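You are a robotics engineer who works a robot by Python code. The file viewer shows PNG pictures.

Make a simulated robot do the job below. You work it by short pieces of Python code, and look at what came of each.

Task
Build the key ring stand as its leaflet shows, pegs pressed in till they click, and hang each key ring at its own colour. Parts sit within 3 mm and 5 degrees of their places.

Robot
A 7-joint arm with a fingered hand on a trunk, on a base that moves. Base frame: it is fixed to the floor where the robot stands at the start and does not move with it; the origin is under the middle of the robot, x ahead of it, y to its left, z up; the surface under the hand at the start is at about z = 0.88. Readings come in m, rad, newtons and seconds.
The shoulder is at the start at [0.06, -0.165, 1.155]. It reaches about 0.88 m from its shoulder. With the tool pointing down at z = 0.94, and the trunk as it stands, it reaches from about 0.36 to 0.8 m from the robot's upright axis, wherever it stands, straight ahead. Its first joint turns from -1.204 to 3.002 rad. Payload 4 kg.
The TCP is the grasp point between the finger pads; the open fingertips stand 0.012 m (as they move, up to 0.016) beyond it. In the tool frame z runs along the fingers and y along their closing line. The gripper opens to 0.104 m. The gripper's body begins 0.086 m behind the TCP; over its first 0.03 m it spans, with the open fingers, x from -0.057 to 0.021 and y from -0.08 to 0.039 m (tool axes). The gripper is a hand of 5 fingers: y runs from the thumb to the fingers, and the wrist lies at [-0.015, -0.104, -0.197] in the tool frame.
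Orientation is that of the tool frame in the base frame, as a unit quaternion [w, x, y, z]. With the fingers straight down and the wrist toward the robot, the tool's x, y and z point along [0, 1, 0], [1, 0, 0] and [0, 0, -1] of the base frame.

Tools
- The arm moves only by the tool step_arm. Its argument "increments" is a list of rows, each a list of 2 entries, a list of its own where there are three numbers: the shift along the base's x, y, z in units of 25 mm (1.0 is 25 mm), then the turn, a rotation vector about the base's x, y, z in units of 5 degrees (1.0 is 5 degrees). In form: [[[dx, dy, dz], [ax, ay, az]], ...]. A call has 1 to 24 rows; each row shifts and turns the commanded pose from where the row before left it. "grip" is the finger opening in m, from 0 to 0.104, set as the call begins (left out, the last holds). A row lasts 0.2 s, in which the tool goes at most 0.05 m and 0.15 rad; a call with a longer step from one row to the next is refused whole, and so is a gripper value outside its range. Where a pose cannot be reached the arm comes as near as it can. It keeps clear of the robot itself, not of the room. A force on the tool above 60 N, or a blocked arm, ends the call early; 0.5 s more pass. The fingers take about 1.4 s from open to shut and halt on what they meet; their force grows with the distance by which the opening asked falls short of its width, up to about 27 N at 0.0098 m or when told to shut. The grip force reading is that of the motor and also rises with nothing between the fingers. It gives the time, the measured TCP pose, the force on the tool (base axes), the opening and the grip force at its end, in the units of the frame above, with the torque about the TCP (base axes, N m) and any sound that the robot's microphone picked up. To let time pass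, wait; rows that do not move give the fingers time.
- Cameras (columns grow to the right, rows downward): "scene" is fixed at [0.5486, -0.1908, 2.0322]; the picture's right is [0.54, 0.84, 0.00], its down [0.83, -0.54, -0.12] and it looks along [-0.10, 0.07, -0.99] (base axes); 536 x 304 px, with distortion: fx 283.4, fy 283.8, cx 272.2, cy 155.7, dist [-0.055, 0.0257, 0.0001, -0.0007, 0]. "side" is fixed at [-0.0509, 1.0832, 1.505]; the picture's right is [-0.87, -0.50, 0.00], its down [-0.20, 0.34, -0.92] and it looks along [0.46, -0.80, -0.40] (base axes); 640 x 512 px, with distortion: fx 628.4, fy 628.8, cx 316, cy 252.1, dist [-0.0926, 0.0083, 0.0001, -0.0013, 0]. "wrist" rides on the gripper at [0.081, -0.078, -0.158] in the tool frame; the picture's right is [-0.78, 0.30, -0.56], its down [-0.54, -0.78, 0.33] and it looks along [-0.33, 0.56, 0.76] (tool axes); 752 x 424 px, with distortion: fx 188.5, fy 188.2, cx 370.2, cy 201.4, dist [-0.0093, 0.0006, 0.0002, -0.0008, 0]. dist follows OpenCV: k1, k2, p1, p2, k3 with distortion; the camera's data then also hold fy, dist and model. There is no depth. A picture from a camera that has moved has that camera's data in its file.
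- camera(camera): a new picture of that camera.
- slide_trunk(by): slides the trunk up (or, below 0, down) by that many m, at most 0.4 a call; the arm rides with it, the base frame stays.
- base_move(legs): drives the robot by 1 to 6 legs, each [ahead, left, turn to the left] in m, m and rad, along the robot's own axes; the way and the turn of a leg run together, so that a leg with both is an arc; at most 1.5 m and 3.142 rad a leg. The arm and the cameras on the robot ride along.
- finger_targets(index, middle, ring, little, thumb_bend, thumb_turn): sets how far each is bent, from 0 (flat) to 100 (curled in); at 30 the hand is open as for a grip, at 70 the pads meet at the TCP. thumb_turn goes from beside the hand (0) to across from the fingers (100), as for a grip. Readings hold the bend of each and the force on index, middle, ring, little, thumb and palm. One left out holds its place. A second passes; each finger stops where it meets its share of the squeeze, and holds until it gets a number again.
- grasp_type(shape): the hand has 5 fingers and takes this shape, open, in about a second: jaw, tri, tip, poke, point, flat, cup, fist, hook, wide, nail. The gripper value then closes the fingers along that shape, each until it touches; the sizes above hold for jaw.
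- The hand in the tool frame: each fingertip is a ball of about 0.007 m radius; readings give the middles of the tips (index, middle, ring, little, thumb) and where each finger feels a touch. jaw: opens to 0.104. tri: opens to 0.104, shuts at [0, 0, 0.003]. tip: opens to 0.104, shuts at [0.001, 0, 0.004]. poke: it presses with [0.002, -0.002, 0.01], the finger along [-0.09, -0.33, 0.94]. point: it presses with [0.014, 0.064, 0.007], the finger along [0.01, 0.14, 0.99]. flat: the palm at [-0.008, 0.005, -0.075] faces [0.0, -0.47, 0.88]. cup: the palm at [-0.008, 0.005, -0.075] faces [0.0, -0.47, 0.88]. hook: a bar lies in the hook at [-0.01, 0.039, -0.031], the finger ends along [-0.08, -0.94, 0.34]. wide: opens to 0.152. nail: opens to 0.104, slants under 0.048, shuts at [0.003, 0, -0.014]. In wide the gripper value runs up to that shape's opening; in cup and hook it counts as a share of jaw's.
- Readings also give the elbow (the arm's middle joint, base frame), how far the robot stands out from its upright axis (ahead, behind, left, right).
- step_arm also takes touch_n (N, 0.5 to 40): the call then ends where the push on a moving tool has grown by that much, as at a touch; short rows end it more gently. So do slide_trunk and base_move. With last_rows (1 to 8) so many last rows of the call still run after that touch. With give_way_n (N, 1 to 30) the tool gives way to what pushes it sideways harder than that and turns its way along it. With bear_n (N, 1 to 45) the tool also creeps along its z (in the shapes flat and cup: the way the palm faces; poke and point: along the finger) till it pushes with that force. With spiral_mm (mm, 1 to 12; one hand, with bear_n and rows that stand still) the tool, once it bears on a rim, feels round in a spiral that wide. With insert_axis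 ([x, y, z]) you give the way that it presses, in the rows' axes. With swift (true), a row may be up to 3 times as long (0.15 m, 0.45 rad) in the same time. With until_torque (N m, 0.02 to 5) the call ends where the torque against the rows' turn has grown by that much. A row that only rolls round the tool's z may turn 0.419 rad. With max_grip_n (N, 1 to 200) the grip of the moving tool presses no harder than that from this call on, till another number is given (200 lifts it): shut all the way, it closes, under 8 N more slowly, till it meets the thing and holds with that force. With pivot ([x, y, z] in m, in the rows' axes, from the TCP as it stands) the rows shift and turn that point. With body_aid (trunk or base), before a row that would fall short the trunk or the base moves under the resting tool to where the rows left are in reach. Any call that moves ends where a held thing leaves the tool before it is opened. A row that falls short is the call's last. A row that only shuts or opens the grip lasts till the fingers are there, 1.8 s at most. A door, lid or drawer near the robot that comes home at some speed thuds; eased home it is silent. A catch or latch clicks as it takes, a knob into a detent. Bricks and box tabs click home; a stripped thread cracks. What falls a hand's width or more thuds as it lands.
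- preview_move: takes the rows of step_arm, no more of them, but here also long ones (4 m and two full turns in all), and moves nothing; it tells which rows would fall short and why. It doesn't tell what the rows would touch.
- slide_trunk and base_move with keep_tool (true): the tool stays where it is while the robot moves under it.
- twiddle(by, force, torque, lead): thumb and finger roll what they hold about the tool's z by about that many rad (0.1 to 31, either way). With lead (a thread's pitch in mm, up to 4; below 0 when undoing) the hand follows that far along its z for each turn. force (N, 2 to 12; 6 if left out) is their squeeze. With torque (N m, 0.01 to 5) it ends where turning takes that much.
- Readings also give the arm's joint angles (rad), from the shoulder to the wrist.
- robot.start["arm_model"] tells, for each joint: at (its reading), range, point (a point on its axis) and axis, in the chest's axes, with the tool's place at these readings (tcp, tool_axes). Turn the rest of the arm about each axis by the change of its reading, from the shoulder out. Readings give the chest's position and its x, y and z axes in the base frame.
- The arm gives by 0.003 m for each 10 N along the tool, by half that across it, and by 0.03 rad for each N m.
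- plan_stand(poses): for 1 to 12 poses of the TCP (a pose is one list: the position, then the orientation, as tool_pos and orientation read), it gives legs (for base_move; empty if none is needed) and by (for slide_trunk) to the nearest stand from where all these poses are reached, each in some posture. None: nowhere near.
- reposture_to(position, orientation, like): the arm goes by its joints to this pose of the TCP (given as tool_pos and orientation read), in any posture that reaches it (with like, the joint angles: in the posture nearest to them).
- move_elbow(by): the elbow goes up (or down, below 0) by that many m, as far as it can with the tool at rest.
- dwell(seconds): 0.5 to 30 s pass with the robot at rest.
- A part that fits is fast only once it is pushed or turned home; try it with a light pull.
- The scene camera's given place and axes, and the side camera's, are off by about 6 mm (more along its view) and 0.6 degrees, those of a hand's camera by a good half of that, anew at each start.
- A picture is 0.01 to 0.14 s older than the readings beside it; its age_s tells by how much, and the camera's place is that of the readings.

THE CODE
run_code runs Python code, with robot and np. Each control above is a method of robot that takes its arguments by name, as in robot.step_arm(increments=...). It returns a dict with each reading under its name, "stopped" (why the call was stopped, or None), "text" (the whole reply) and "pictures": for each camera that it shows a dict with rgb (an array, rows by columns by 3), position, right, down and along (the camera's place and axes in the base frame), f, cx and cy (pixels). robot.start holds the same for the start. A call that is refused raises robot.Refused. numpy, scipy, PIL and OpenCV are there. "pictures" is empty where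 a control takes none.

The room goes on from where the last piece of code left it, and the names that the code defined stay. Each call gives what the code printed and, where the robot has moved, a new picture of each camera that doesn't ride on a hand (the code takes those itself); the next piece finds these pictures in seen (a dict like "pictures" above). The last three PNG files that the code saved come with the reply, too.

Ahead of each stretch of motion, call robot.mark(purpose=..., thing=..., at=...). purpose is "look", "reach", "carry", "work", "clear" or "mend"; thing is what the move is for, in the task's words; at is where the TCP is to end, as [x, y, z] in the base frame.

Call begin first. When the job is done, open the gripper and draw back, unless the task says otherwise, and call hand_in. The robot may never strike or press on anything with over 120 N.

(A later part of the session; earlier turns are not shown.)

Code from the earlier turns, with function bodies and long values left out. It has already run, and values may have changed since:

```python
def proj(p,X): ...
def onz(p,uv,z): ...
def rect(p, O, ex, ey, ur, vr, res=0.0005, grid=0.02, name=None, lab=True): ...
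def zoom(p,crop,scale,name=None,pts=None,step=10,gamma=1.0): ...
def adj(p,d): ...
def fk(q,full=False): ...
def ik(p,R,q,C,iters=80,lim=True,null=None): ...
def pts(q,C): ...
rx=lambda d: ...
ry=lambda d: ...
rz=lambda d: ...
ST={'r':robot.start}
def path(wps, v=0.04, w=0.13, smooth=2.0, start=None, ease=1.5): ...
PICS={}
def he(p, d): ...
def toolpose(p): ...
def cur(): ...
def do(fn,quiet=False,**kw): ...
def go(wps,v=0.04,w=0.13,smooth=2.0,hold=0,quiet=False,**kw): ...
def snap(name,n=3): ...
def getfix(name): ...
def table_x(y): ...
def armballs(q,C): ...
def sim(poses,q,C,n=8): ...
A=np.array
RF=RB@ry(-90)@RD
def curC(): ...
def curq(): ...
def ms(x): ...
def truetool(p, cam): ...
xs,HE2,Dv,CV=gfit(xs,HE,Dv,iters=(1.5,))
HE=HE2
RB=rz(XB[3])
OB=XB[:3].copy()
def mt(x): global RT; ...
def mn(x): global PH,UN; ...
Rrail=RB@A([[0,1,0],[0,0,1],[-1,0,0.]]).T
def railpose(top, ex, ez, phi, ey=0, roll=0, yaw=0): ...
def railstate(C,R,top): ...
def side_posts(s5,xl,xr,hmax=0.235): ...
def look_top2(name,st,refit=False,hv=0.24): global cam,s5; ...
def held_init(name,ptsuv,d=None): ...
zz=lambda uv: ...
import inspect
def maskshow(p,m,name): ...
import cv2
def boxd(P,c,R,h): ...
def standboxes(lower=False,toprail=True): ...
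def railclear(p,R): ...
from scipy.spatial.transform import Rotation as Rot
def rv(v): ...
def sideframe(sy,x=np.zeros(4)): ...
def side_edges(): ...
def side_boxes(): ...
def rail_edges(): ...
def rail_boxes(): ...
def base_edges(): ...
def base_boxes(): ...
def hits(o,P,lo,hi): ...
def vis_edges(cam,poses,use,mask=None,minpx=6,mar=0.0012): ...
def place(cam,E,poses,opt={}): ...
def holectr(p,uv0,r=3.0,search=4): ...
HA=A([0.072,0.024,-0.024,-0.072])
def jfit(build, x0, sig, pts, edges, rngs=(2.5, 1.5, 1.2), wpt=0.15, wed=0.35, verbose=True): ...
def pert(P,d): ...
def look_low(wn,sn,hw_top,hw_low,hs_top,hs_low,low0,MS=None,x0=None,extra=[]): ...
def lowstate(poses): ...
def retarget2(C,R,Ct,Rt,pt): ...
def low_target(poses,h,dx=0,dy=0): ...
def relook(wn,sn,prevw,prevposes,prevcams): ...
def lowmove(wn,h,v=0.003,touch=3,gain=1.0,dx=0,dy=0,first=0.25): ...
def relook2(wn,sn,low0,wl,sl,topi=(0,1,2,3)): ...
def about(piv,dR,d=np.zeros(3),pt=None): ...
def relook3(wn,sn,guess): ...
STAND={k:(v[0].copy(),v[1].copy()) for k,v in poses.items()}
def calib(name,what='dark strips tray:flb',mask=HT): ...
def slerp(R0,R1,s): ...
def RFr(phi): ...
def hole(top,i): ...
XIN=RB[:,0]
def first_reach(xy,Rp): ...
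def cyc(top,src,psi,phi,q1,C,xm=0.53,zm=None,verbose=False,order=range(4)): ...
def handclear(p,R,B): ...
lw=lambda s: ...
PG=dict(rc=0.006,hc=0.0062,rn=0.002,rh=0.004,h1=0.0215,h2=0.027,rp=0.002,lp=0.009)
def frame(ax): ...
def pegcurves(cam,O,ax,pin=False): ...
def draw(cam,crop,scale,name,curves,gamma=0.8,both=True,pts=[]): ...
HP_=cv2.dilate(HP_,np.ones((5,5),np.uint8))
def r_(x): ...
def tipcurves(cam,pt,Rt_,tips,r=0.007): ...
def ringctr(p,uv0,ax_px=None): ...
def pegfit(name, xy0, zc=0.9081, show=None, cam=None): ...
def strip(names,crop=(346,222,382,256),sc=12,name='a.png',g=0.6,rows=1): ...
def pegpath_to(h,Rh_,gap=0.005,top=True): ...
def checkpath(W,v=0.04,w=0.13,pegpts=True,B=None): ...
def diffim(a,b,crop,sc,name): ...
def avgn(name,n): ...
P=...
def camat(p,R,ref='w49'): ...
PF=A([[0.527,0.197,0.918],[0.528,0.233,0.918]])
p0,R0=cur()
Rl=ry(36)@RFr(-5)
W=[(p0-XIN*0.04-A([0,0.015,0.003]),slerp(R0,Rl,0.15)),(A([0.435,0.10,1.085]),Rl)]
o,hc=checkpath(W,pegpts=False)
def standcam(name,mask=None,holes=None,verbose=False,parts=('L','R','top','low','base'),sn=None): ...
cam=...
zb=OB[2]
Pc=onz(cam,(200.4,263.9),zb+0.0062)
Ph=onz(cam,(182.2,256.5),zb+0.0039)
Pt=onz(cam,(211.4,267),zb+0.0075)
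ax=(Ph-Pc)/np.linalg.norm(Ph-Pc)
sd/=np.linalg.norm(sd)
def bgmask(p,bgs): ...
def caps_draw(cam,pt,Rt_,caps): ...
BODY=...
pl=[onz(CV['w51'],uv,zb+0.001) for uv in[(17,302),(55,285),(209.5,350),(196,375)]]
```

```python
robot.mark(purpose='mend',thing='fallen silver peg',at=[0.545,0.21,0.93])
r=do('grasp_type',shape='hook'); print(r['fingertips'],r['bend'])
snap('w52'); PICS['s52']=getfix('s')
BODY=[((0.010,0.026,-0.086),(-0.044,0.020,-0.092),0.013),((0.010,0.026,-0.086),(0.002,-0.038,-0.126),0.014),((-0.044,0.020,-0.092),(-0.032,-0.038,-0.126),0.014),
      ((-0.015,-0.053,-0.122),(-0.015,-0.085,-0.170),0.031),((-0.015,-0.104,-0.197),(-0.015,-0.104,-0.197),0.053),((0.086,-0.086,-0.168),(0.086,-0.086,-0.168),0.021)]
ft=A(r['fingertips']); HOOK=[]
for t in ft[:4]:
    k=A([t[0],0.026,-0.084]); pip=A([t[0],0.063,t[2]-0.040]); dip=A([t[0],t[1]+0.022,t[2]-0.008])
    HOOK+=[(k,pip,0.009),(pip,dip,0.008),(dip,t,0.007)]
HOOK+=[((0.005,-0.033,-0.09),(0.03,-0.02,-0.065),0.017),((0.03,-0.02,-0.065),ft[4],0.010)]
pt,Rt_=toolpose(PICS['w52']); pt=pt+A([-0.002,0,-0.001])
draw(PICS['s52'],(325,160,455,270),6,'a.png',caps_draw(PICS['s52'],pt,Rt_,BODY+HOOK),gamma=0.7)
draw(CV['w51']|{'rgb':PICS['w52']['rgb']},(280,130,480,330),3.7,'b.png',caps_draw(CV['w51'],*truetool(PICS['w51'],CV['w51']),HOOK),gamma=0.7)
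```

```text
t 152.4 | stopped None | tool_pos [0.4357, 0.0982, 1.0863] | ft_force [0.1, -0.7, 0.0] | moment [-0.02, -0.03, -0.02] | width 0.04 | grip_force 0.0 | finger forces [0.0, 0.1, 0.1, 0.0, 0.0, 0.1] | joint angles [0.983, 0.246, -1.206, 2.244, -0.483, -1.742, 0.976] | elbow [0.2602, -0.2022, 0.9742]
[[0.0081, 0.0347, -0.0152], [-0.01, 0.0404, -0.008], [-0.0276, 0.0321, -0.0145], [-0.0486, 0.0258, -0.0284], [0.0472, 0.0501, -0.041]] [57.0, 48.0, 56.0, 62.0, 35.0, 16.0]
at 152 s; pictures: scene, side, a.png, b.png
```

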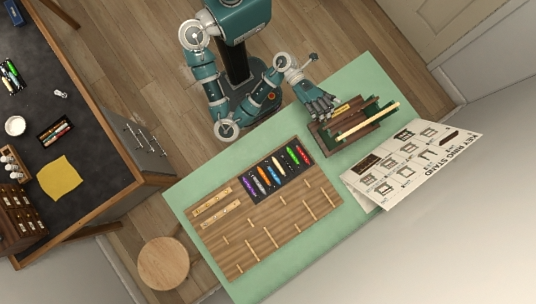

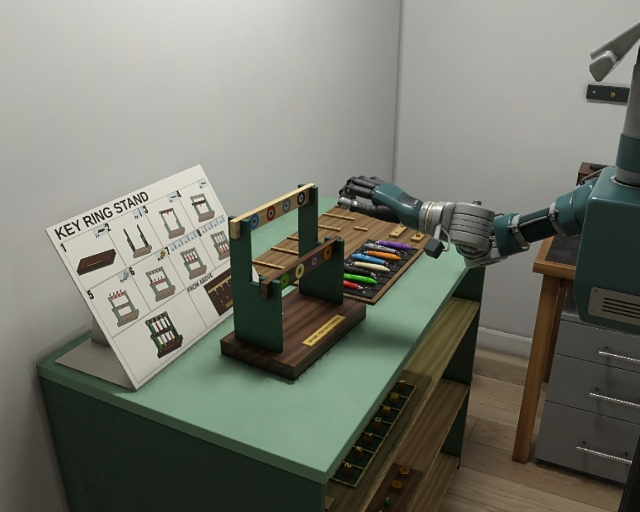

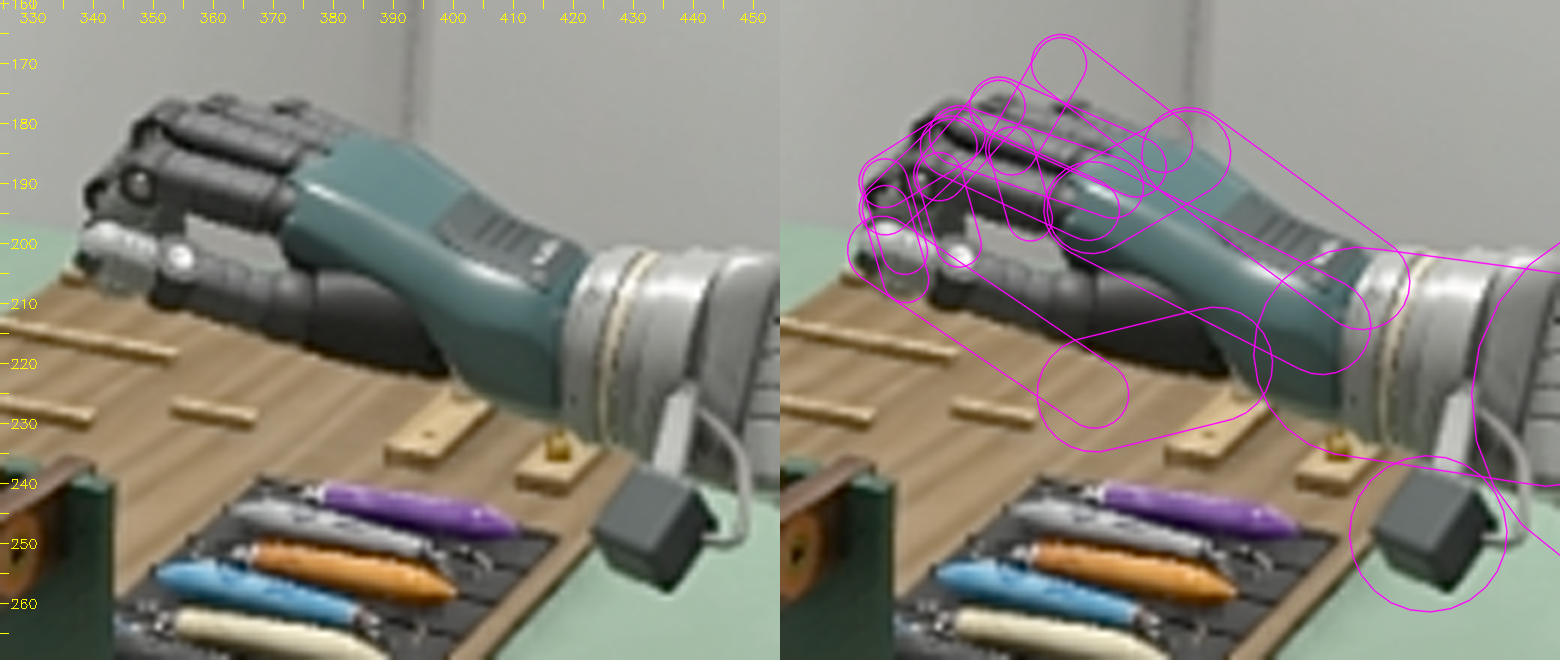

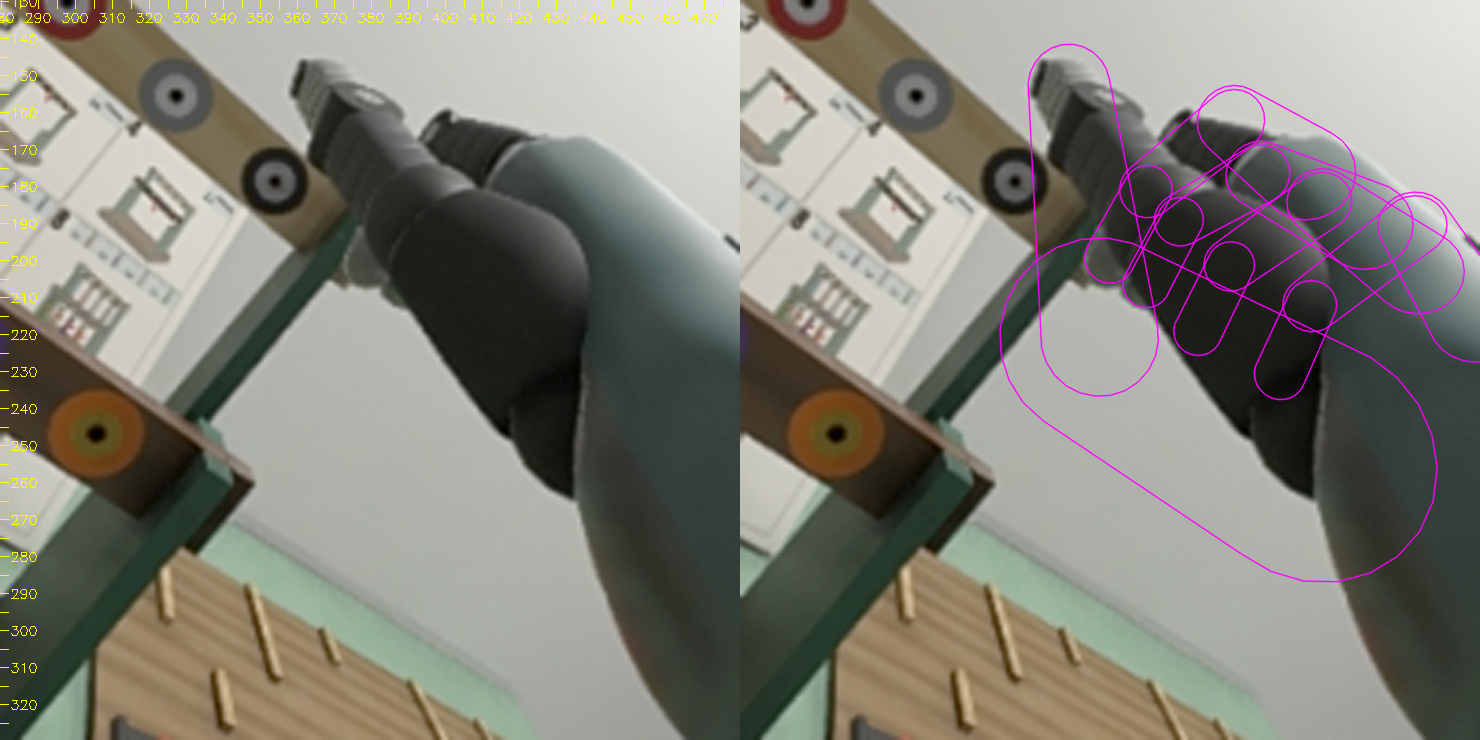

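```python
HOOK=[]
for t,zz in zip(ft[:4],(-0.046,-0.040,-0.046,-0.058)):
    k=A([t[0],0.024,-0.084]); pip=A([t[0],0.063 if t[0]>-0.04 else 0.05,zz]); dip=A([t[0],t[1]+0.018,t[2]-0.007])
    HOOK+=[(k,pip,0.009),(pip,dip,0.008),(dip,t,0.007)]
HOOK+=[((0.008,-0.028,-0.095),(0.03,0.005,-0.072),0.017),((0.03,0.005,-0.072),ft[4],0.010)]
def balls(caps,n=6):
    return np.vstack([A(a)+(A(b)-A(a))*np.linspace(0,1,n)[:,None] for a,b,r in caps]),np.repeat([c[2] for c in caps],n)
TABLE=(A([0.6,-0.03,0.783]),rz(3.12),A([0.304,0.54,0.1]))
print(TABLE[0]+TABLE[1]@A([-0.304,0.23,0]),table_x(0.2))
def capclear(p,R,caps,B,names):
    c,r=balls(caps); Pw=p+c@R.T
    return {n:round(float((np.min([boxd(Pw,*b) for b in bs],0)-r).min())*1000,1) for n,bs in zip(names,B)}
SB=standboxes(lower=True); GROUPS=[SB[:8],[SB[8]],[SB[9]],[SB[10]],[TABLE]]; GN=['sides','base','top','low','table']
TM=ft[1]
def rakepose(x,y,z,g,yw,ro=0):
    R=rz(yw)@ry(g)@rx(ro)@RB.T@RF; return A([x,y,z])-R@TM,R
q=curq(); C=curC(); p0,R0=cur()
for g in (42,46,50):
  for yw in (0,8):
    W=[rakepose(0.445,0.17,1.04,g,yw),rakepose(0.452,0.21,0.945,g,yw),rakepose(0.50,0.21,0.938,g,yw),rakepose(0.556,0.21,0.937,g,yw),rakepose(0.556,0.21,0.922,g,yw),rakepose(0.46,0.21,0.922,g,yw)]
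    o=sim([(p0,R0)]+W,q,C,n=4)
    print(g,yw,'err %.4f m %.2f'%(o[1],o[2]),np.round(o[4],3),np.round(o[0][-2],2),np.round(o[0][-1],2)); print('    ',[capclear(*w,BODY+HOOK,GROUPS,GN) for w in W[2:5]],capclear(*W[4],BODY,GROUPS,GN)); print('    tips',np.round((W[4][0]+ft[:3]@W[4][1].T),4).tolist())
```

```text
[0.2839 0.1831 0.783 ] 0.28330750000000005
42 0 err 0.0000 m 0.25 [-0.013 -0.01   0.114] [ 0.85 -0.03 -1.37  1.42 -0.64 -1.36  1.48] [ 0.74 -0.   -1.46  1.69 -0.73 -1.58  1.41]
     [{'sides': 26.8, 'base': 15.6, 'top': 132.0, 'low': 30.9, 'table': 23.7}, {'sides': 24.5, 'base': -0.7, 'top': 127.2, 'low': 27.6, 'table': 20.2}, {'sides': 24.5, 'base': -15.6, 'top': 142.2, 'low': 42.5, 'table': 5.2}] {'sides': 57.6, 'base': -15.6, 'top': 143.1, 'low': 42.5, 'table': 5.2}
    tips [[0.5468, 0.2281, 0.9226], [0.556, 0.21, 0.922], [0.5456, 0.1924, 0.9202]]
42 8 err 0.0000 m 0.29 [-0.013 -0.012  0.113] [ 0.85  0.07 -1.37  1.51 -0.61 -1.21  1.46] [ 0.74  0.1  -1.45  1.78 -0.7  -1.43  1.4 ]
     [{'sides': 30.2, 'base': 15.6, 'top': 131.3, 'low': 30.6, 'table': 23.4}, {'sides': 27.9, 'base': -0.8, 'top': 127.2, 'low': 27.6, 'table': 20.2}, {'sides': 27.9, 'base': -15.8, 'top': 142.2, 'low': 42.4, 'table': 5.2}] {'sides': 47.6, 'base': -15.8, 'top': 143.6, 'low': 42.4, 'table': 5.2}
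    tips [[0.5444, 0.2266, 0.9226], [0.556, 0.21, 0.922], [0.5482, 0.1911, 0.9202]]
46 0 err 0.0000 m 0.22 [ 0.004 -0.001  0.114] [ 0.85 -0.03 -1.33  1.45 -0.56 -1.37  1.42] [ 0.75 -0.01 -1.43  1.71 -0.66 -1.6   1.37]
     [{'sides': 26.7, 'base': 16.3, 'top': 130.4, 'low': 29.4, 'table': 39.4}, {'sides': 24.5, 'base': 9.5, 'top': 123.4, 'low': 22.6, 'table': 36.6}, {'sides': 24.5, 'base': -5.5, 'top': 137.9, 'low': 37.5, 'table': 21.6}] {'sides': 57.7, 'base': -5.5, 'top': 137.9, 'low': 37.5, 'table': 21.6}
    tips [[0.5469, 0.2281, 0.9232], [0.556, 0.21, 0.922], [0.5455, 0.1924, 0.9209]]
46 8 err 0.0000 m 0.28 [ 0.004 -0.003  0.114] [ 0.85  0.06 -1.33  1.54 -0.52 -1.23  1.39] [ 0.74  0.09 -1.41  1.8  -0.62 -1.45  1.34]
     [{'sides': 29.8, 'base': 16.3, 'top': 129.7, 'low': 29.4, 'table': 39.2}, {'sides': 27.5, 'base': 9.5, 'top': 123.4, 'low': 23.7, 'table': 36.6}, {'sides': 27.5, 'base': -5.5, 'top': 137.9, 'low': 38.3, 'table': 21.6}] {'sides': 48.1, 'base': -5.5, 'top': 137.9, 'low': 38.3, 'table': 21.6}
    tips [[0.5445, 0.2267, 0.9232], [0.556, 0.21, 0.922], [0.5481, 0.1911, 0.9209]]
50 0 err 0.0000 m 0.18 [0.021 0.008 0.115] [ 0.85 -0.04 -1.29  1.47 -0.49 -1.38  1.36] [ 0.75 -0.02 -1.39  1.73 -0.59 -1.62  1.32]
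     [{'sides': 26.6, 'base': 17.0, 'top': 129.0, 'low': 27.1, 'table': 47.6}, {'sides': 24.4, 'base': 16.0, 'top': 118.3, 'low': 18.4, 'table': 46.6}, {'sides': 24.4, 'base': 1.0, 'top': 132.8, 'low': 33.1, 'table': 31.6}] {'sides': 57.9, 'base': 4.7, 'top': 132.8, 'low': 33.1, 'table': 35.3}
    tips [[0.547, 0.2281, 0.9239], [0.556, 0.21, 0.922], [0.5455, 0.1924, 0.9216]]
50 8 err 0.0000 m 0.27 [0.021 0.007 0.115] [ 0.85  0.05 -1.29  1.56 -0.43 -1.25  1.31] [ 0.74  0.08 -1.38  1.82 -0.54 -1.48  1.28]
     [{'sides': 29.4, 'base': 17.0, 'top': 128.4, 'low': 26.7, 'table': 47.6}, {'sides': 27.2, 'base': 16.0, 'top': 117.7, 'low': 19.6, 'table': 46.6}, {'sides': 27.2, 'base': 1.0, 'top': 132.2, 'low': 34.4, 'table': 31.6}] {'sides': 48.7, 'base': 4.7, 'top': 132.2, 'low': 34.4, 'table': 35.3}
    tips [[0.5446, 0.2267, 0.9239], [0.556, 0.21, 0.922], [0.548, 0.1911, 0.9216]]
at 152 s; pictures: none, as the robot has not moved
```

```python
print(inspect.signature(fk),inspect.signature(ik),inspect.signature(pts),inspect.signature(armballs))
print(fk(q,C)); print(pts(q,C))
def elbow_to(q,C,dz):
    q=q.copy(); f0=fk(q,C); p_,R_=f0[0],f0[1]; z0=pts(q,C)[1][2] if False else None
    return q
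Bq,rq=armballs(q,C); print(np.round(Bq,3),rq)
```

```text
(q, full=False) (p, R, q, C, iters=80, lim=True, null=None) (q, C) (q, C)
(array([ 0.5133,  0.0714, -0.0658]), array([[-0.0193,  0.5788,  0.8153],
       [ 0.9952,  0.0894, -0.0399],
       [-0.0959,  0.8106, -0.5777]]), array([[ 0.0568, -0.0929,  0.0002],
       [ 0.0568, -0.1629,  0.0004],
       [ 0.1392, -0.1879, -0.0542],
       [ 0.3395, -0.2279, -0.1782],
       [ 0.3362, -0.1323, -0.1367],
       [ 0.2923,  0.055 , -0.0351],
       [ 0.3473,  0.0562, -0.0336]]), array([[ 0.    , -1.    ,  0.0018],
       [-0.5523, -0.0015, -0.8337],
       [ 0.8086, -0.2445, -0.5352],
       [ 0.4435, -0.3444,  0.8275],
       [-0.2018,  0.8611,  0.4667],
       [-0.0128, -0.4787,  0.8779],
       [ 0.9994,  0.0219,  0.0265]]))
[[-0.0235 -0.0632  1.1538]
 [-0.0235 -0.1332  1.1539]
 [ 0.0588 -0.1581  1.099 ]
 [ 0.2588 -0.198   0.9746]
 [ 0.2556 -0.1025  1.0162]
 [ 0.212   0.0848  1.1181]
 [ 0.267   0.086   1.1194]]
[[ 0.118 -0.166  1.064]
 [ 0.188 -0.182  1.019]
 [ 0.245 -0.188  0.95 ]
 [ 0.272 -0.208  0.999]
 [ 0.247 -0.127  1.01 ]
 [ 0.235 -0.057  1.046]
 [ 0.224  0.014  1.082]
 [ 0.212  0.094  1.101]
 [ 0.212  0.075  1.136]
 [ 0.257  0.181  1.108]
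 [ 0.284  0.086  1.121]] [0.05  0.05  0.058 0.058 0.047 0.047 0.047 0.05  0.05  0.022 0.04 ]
at 152 s; pictures: none, as the robot has not moved
```

```python
def jac(q):
    p_,R_,P_,Ax=fk(q)[:4]; return np.vstack([np.cross(Ax,p_-P_).T,Ax.T])
def elbow_to(q,C,dz):
    q=q.copy(); p_,R_=fk(q)[:2]; z0=pts(q,C)[3][2]
    for _ in range(400):
        n=np.linalg.svd(jac(q))[2][-1]; g=(pts(q+n*1e-3,C)[3][2]-pts(q,C)[3][2])/1e-3
        e=z0+dz-pts(q,C)[3][2]
        if abs(e)<5e-4: break
        q+=n*np.clip(e/g,-0.02,0.02)
        pp,RR=fk(q)[:2]; q+=np.linalg.pinv(jac(q))@np.r_[p_-pp,Rot.from_matrix(R_@RR.T).as_rotvec()]
    return q
def rakepose(x,y,z,g=53,yw=4,ro=-4):
    R=rx(ro)@rz(yw)@ry(g)@RB.T@RF; return A([x,y,z])-R@TM,R
for dz in (0,0.06,0.1):
    q2=elbow_to(q,C,dz)
    W=[rakepose(0.440,0.17,1.04),rakepose(0.446,0.21,0.95),rakepose(0.49,0.21,0.939),rakepose(0.557,0.21,0.938),rakepose(0.557,0.21,0.922),rakepose(0.455,0.21,0.922)]
    o=sim([(p0,R0)]+W,q2,C,n=4)
    print(dz,np.round(q2,2),'err %.4f m %.2f'%(o[1],o[2]),np.round(o[4],3),np.round(o[0][-2],2),np.round(o[0][-1],2),'elbow',np.round(pts(o[0][-2],C)[3],3))
P=path(W[:4],v=0.03,w=0.1)
for p,R in P: print(np.round(p+R@TM,3),capclear(p,R,BODY+HOOK,GROUPS,GN))
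print(capclear(*W[4],BODY,GROUPS,GN),np.round((W[4][0]+ft@W[4][1].T),4).tolist())
```

```text
Traceback (most recent call last):
  File "code119", line 15, in <module>
    q2=elbow_to(q,C,dz)
  File "code119", line 6, in elbow_to
    n=np.linalg.svd(jac(q))[2][-1]; g=(pts(q+n*1e-3,C)[3][2]-pts(q,C)[3][2])/1e-3
                    ~~~^^^
  File "code119", line 2, in jac
    p_,R_,P_,Ax=fk(q)[:4]; return np.vstack([np.cross(Ax,p_-P_).T,Ax.T])
    ^^^^^^^^^^^
ValueError: not enough values to unpack (expected 4, got 2)
at 152 s; pictures: none, as the robot has not moved
```

```python
def jac(q):
    p_,R_,P_,Ax=fk(q,True); return np.vstack([np.cross(Ax,p_-P_).T,Ax.T])
for dz in (0,0.06,0.1):
    q2=elbow_to(q,C,dz)
    W=[rakepose(0.440,0.17,1.04),rakepose(0.446,0.21,0.95),rakepose(0.49,0.21,0.939),rakepose(0.557,0.21,0.938),rakepose(0.557,0.21,0.922),rakepose(0.455,0.21,0.922)]
    o=sim([(p0,R0)]+W,q2,C,n=4)
    print(dz,np.round(q2,2),'err %.4f m %.2f'%(o[1],o[2]),np.round(o[4],3),np.round(o[0][-2],2),np.round(o[0][-1],2),'elbow',np.round(pts(o[0][-2],C)[3],3))
P=path(W[:4],v=0.03,w=0.1)
for p,R in P: print(np.round(p+R@TM,3),capclear(p,R,BODY+HOOK,GROUPS,GN))
print(capclear(*W[4],BODY,GROUPS,GN),np.round((W[4][0]+ft@W[4][1].T),4).tolist())
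```

```text
0 [ 0.98  0.25 -1.21  2.24 -0.48 -1.74  0.98] err 0.0000 m 0.17 [0.022 0.013 0.112] [ 0.87 -0.01 -1.28  1.51 -0.39 -1.36  1.23] [ 0.76  0.01 -1.38  1.79 -0.5  -1.61  1.21] elbow [ 0.241 -0.111  0.94 ]
0.06 [ 1.19  0.3  -1.38  2.24 -0.35 -1.83  1.18] err 0.0000 m 0.12 [0.022 0.013 0.112] [ 1.02  0.02 -1.45  1.51 -0.26 -1.41  1.39] [ 0.94  0.03 -1.53  1.79 -0.35 -1.69  1.39] elbow [ 0.269 -0.121  0.979]
0.1 [ 1.32  0.32 -1.49  2.24 -0.26 -1.87  1.31] err 0.0000 m 0.10 [0.028 0.013 0.112] [ 1.12  0.03 -1.56  1.51 -0.17 -1.43  1.49] [ 1.05  0.03 -1.63  1.79 -0.24 -1.72  1.5 ] elbow [ 0.283 -0.123  1.006]
[0.452 0.099 1.118] {'sides': 44.0, 'base': 192.8, 'top': 58.2, 'low': 61.9, 'table': 193.4}
[0.449 0.114 1.102] {'sides': 45.5, 'base': 179.9, 'top': 60.0, 'low': 47.1, 'table': 191.5}
[0.446 0.134 1.08 ] {'sides': 27.5, 'base': 158.7, 'top': 65.0, 'low': 28.3, 'table': 181.1}
[0.443 0.154 1.057] {'sides': 27.3, 'base': 136.7, 'top': 76.2, 'low': 16.4, 'table': 167.4}
[0.441 0.171 1.033] {'sides': 27.6, 'base': 112.7, 'top': 86.8, 'low': 6.8, 'table': 143.3}
[0.442 0.185 1.007] {'sides': 37.1, 'base': 86.7, 'top': 98.7, 'low': 6.2, 'table': 117.3}
[0.444 0.196 0.981] {'sides': 47.6, 'base': 59.9, 'top': 115.4, 'low': 13.7, 'table': 90.6}
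[0.451 0.206 0.958] {'sides': 36.4, 'base': 37.2, 'top': 128.7, 'low': 16.4, 'table': 67.8}
[0.471 0.21  0.944] {'sides': 26.9, 'base': 23.7, 'top': 130.5, 'low': 21.1, 'table': 54.4}
[0.499 0.21  0.94 ] {'sides': 25.6, 'base': 19.1, 'top': 125.3, 'low': 20.3, 'table': 49.8}
[0.528 0.21  0.938] {'sides': 24.4, 'base': 17.8, 'top': 120.8, 'low': 9.9, 'table': 48.4}
[0.549 0.21  0.938] {'sides': 23.6, 'base': 17.5, 'top': 112.8, 'low': 11.1, 'table': 48.1}
[0.557 0.21  0.938] {'sides': 23.3, 'base': 17.4, 'top': 110.7, 'low': 11.9, 'table': 48.0}
{'sides': 57.5, 'base': 13.2, 'top': 126.1, 'low': 27.9, 'table': 43.8} [[0.5469, 0.2276, 0.9231], [0.557, 0.21, 0.922], [0.5477, 0.1918, 0.9235], [0.5358, 0.1704, 0.9323], [0.5409, 0.2683, 0.9502]]
at 152 s; pictures: none, as the robot has not moved
```

```python
W=[rakepose(0.431,0.16,1.04),rakepose(0.437,0.205,0.952),rakepose(0.495,0.21,0.939)+(0.6,)]
P=path(W,v=0.03,w=0.1); o=sim([(p0,R0)]+P,q,C,n=2); print(o[1:])
cl=[min(capclear(p,R,BODY+HOOK,GROUPS,GN).values()) for p,R in P]; print(cl)
if o[2]>0.08 and min(cl)>10:
    go(W,v=0.03,w=0.1,hold=1)
    snap('w53'); PICS['s53']=getfix('s')
    zoom(PICS['w53'],(0,0,752,424),2,'c.png',step=50)
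    pt,Rt_=toolpose(PICS['w53'])
    draw(PICS['s53'],(240,240,420,380),6,'a.png',caps_draw(PICS['s53'],pt+A([-0.002,0,-0.001]),Rt_,BODY+HOOK),gamma=0.7,both=False)
```

```text
(np.float64(5.90567355023546e-05), np.float64(0.16684139700102607), np.float64(1.5410993398389077), array([0.0224, 0.0633, 0.1041]))
[44.6, 46.5, 29.2, 22.8, 15.0, 15.0, 19.1, 24.5, 23.4, 20.2, 20.3, 19.3, 18.4]
t 155.4 | stopped None | tool_pos [0.468, 0.2172, 0.9074] | ft_force [0.4, 0.1, 0.9] | moment [0.02, 0.02, -0.01] | width 0.0397 | grip_force 0.1 | finger forces [0.0, 0.1, 0.0, 0.1, 0.0, 0.0] | joint angles [0.831, -0.002, -1.321, 1.717, -0.435, -1.552, 1.192] | elbow [0.2322, -0.1131, 0.9274]
   err mm [0.5 0.5 2.4] deg [-0.22 -0.19 -0.09]
at 155 s; pictures: scene, side, c.png, a.png
```

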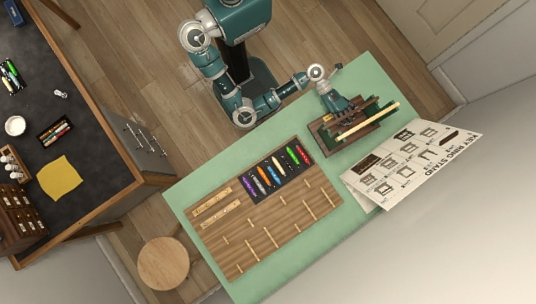

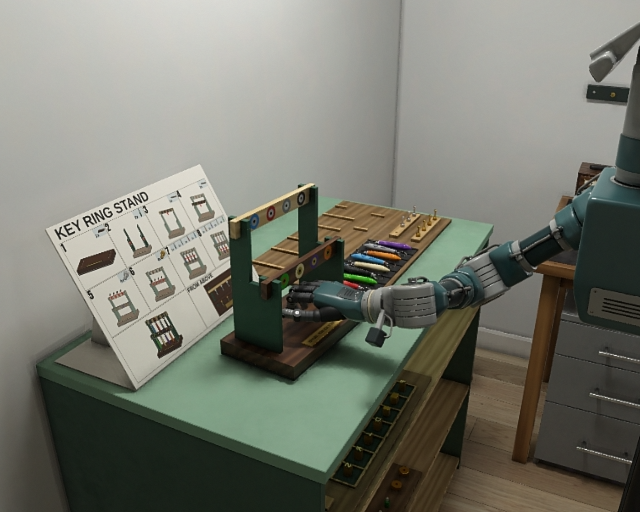

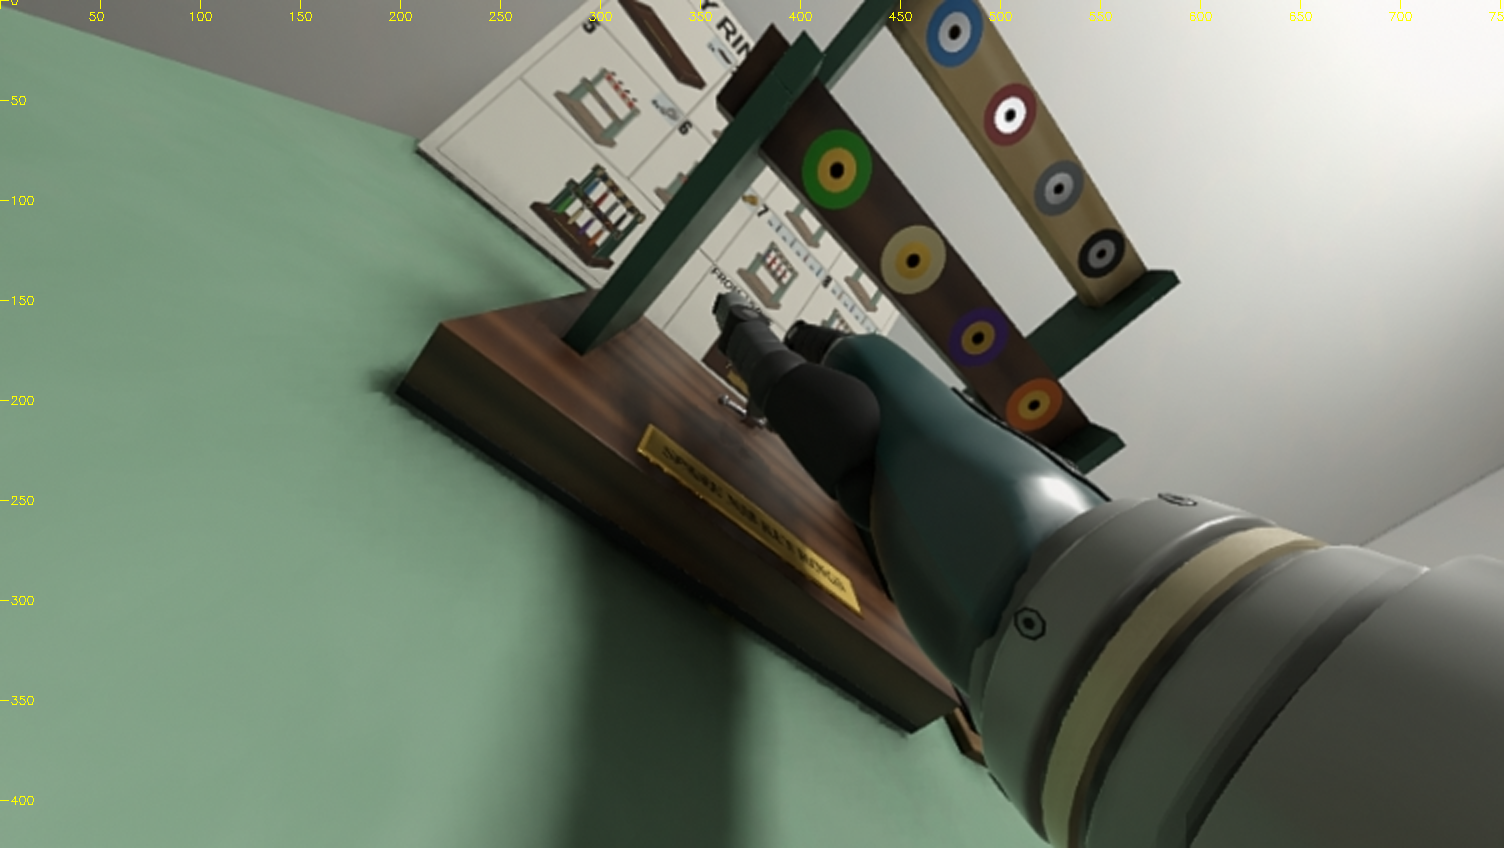

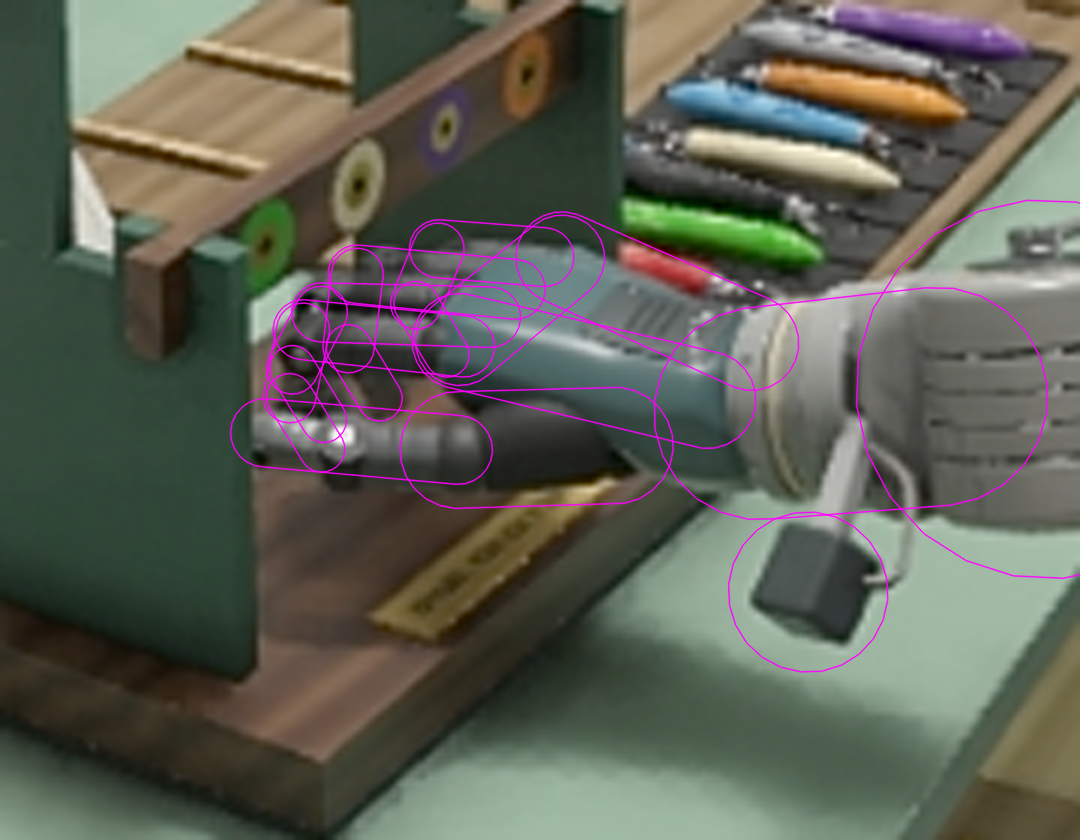

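```python
HH=np.zeros((424,752),np.uint8)
cv2.fillPoly(HH,[np.array([(354,150),(362,143),(380,152),(392,160),(415,162),(440,164),(480,190),(560,246),(600,244),(752,272),(752,424),(515,424),(488,385),(478,350),(455,318),(441,296),(433,268),(418,256),(414,244),(385,215),(370,208),(370,190),(358,170)],np.int32)],1)
HH=cv2.dilate(HH,np.ones((5,5),np.uint8))
CV['w53']=cam=standcam('w53',HH,{('top',0):5,('top',1):5,('top',2):4,('top',3):4,('low',0):6,('low',1):5,('low',2):4,('low',3):4},True)
tt=truetool(PICS['w53'],cam); OFF=tt[0]-cur()[0]; print('true-cmd',OFF*1000,np.degrees(Rot.from_matrix(tt[1]@cur()[1].T).as_rotvec()))
print(np.round(tt[0]+ft[:3]@tt[1].T,4))
PG.update(hc=0.0086,h1=0.0232,h2=0.029,rh=0.0034,lp=0.008)
Opf=Pc-ax*0.0043
draw(cam,(345,180,400,225),12,'a.png',pegcurves(cam,Opf,ax,pin=True)+tipcurves(cam,*tt,ft[:3]),gamma=0.6)
p0,R0=cur(); W=[rakepose(0.557,0.21,0.938),rakepose(0.557,0.21,0.922),rakepose(0.455,0.21,0.922)]
o=sim([(p0,R0)]+W,curq(),curC(),n=4); print(o[1:],[np.round(pts(x,curC())[3],3) for x in o[0]])
```

```text
pt res [[-0.09, -0.08], [-0.06, 0.06], [-0.08, 0.09], [0.07, 0.21], [-0.34, -0.24], [-0.17, -0.09], [-0.09, 0.03], [-0.11, 0.16]]
{('w', 'L'): (170, 0.19), ('w', 'R'): (70, 0.09), ('w', 'top'): (124, 0.05), ('w', 'low'): (145, 0.08), ('w', 'base'): (70, 0.2)}
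[-1.88 -0.18  0.45  0.26 -1.25  0.19] [0.1  0.12 0.11 0.29 0.54 0.56]
true-cmd [-1.3228  0.363   3.0594] [-0.2051 -0.259  -0.0777]
[[0.4834 0.228  0.9432]
 [0.4935 0.2104 0.9422]
 [0.4842 0.1922 0.9437]]
(np.float64(2.6561470469658574e-05), np.float64(0.3938154926578668), np.float64(1.3587417769528711), array([0.0226, 0.0127, 0.1269])) [array([ 0.245, -0.111,  0.946]), array([ 0.241, -0.111,  0.94 ]), array([ 0.215, -0.118,  0.911])]
at 155 s; pictures: a.png
```

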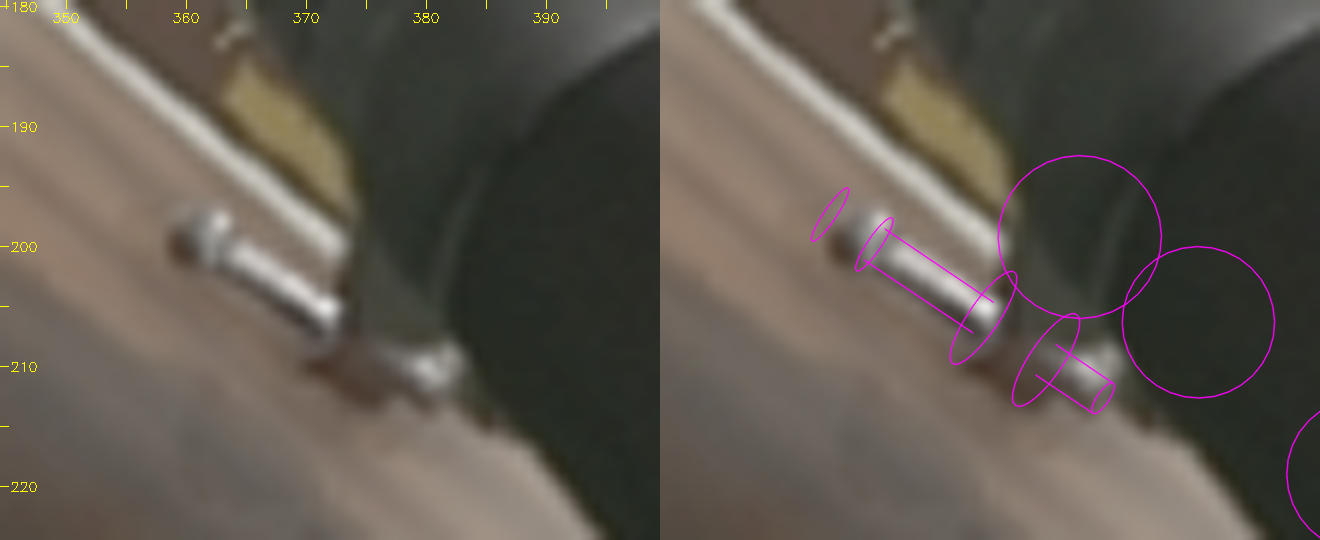

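```python
W=[rakepose(0.545,0.2145,0.936),rakepose(0.559,0.2145,0.934)]
go(W,v=0.015,touch_n=None) if False else go(W,v=0.015)
go([rakepose(0.559,0.2145,0.9205)],v=0.004,touch_n=2.5,hold=1)
snap('w54'); CV['w54']=cam=standcam('w54',HH,{('low',0):6,('low',1):5,('low',2):4,('low',3):4})
tt=truetool(PICS['w54'],cam); OFF=tt[0]-cur()[0]; print('true-cmd',OFF*1000); ft=A(ST['r']['fingertips'])
print(np.round(tt[0]+ft[:3]@tt[1].T,4))
draw(cam,(345,185,410,235),11,'a.png',pegcurves(cam,Opf,ax,pin=True)+tipcurves(cam,*tt,ft[:3]),gamma=0.6)
```

```text
t 157.5 | stopped None | tool_pos [0.5317, 0.221, 0.9014] | ft_force [-0.3, 0.6, 0.1] | moment [0.0, 0.05, 0.0] | width 0.0397 | grip_force 0.1 | finger forces [0.1, 0.1, 0.0, 0.0, 0.0, 0.0] | joint angles [0.89, -0.028, -1.269, 1.51, -0.384, -1.379, 1.215] | elbow [0.2457, -0.1054, 0.9445]
   err mm [-0.8 -1.3  0.5] deg [-0.14 -0.16 -0.12]
t 159.1 | stopped None | tool_pos [0.5329, 0.221, 0.8888] | ft_force [-0.1, -0.1, 1.7] | moment [-0.01, -0.06, -0.02] | width 0.0397 | grip_force 0.0 | finger forces [0.1, 2.1, 0.1, 0.0, 0.0, 0.0] | joint angles [0.871, -0.026, -1.279, 1.489, -0.408, -1.358, 1.236] | elbow [0.2403, -0.1067, 0.9427]
    touch : [None, [-0.006, 0.033, -0.0031], None, None, None]
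   err mm [-2.1 -0.4  0.7] deg [-0.21 -0.32 -0.19]
true-cmd [-1.1274 -0.0559  3.1657]
[[0.5455 0.2315 0.9251]
 [0.5537 0.2144 0.9233]
 [0.5472 0.1957 0.9247]]
at 159 s; pictures: scene, side, a.png
```

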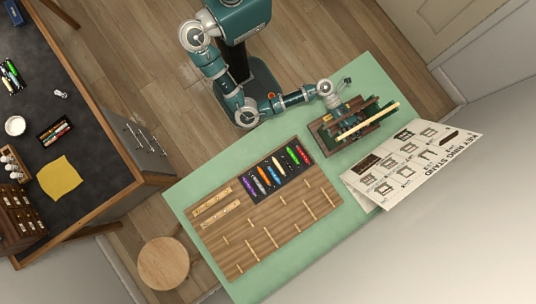

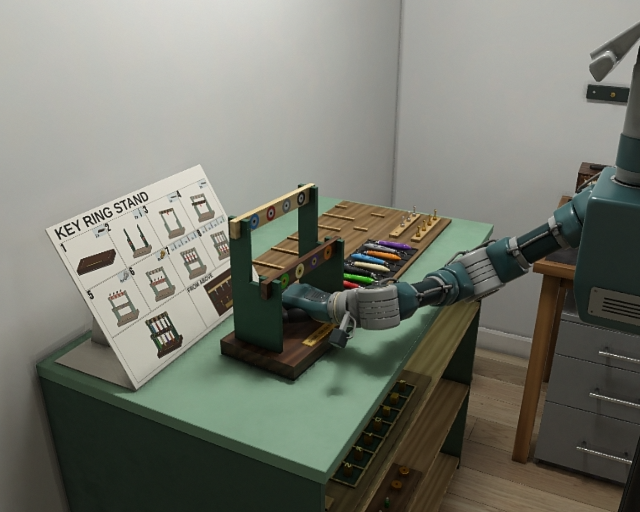

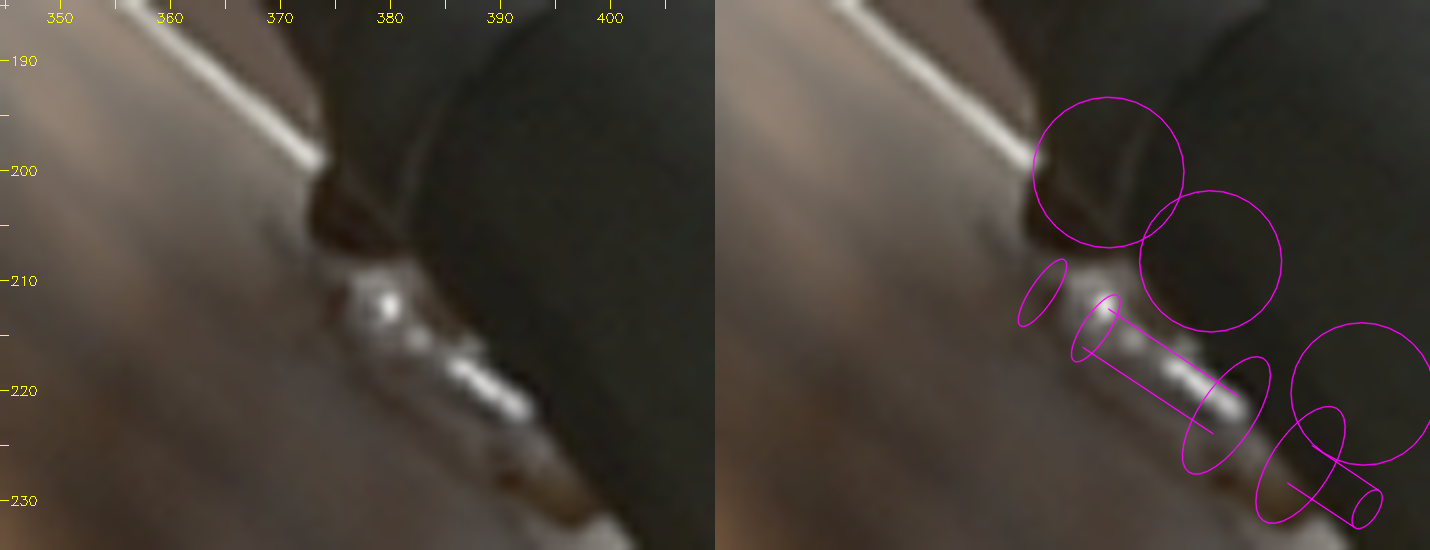

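```python
robot.mark(purpose='mend',thing='fallen silver peg',at=[0.43,0.221,0.89])
p0,R0=cur()
go([(p0+A([-0.006,0,0.0012]),R0),(p0+A([-0.045,0,0.0012]),R0)],v=0.004,touch_n=4,hold=1)
def lookrake(name):
    snap(name); CV[name]=cam=standcam(name,HH,{('low',0):6,('low',1):5,('low',2):4,('low',3):4})
    tt=truetool(PICS[name],cam); ft=A(ST['r']['fingertips']); T=tt[0]+ft[:3]@tt[1].T; print('true-cmd',(tt[0]-cur()[0])*1000,np.round(T,4))
    draw(cam,(350,185,415,245),11,'a.png',tipcurves(cam,*tt,ft[:3]),gamma=0.55)
    s=getfix('s'); draw(s,(275,295,335,350),12,'b.png',tipcurves(s,*tt,ft[:3]),gamma=0.55); PICS['s'+name[1:]]=s
    return cam,tt
cam,tt=lookrake('w55')
```

```text
t 161.6 | stopped stopped in row 10: the force on the tool changed by as much as was asked; the commanded pose now lies on the row's line, as far along as the tool got | tool_pos [0.5073, 0.2203, 0.8911] | ft_force [0.6, -0.4, 4.2] | moment [0.06, -0.01, 0.01] | width 0.0397 | grip_force 0.0 | finger forces [4.2, 0.1, 0.1, 0.1, 0.0, 0.0] | joint angles [0.85, -0.014, -1.304, 1.573, -0.424, -1.428, 1.232] | elbow [0.2365, -0.1107, 0.9327]
    touch : [[0.0082, 0.0284, -0.0147], None, None, None, None]
    stopped in row 10 : the force on the tool changed by as much as was asked; the commanded pose now lies on the row's line, as far along as the tool got
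   err mm [18.4 -0.3  1.9] deg [-0.06 -0.4  -0.13]
true-cmd [ 0.2134 -0.144   1.9677] [[0.5196 0.2315 0.9273]
 [0.5284 0.2139 0.9252]
 [0.5219 0.1952 0.9266]]
at 162 s; pictures: scene, side, a.png, b.png
```

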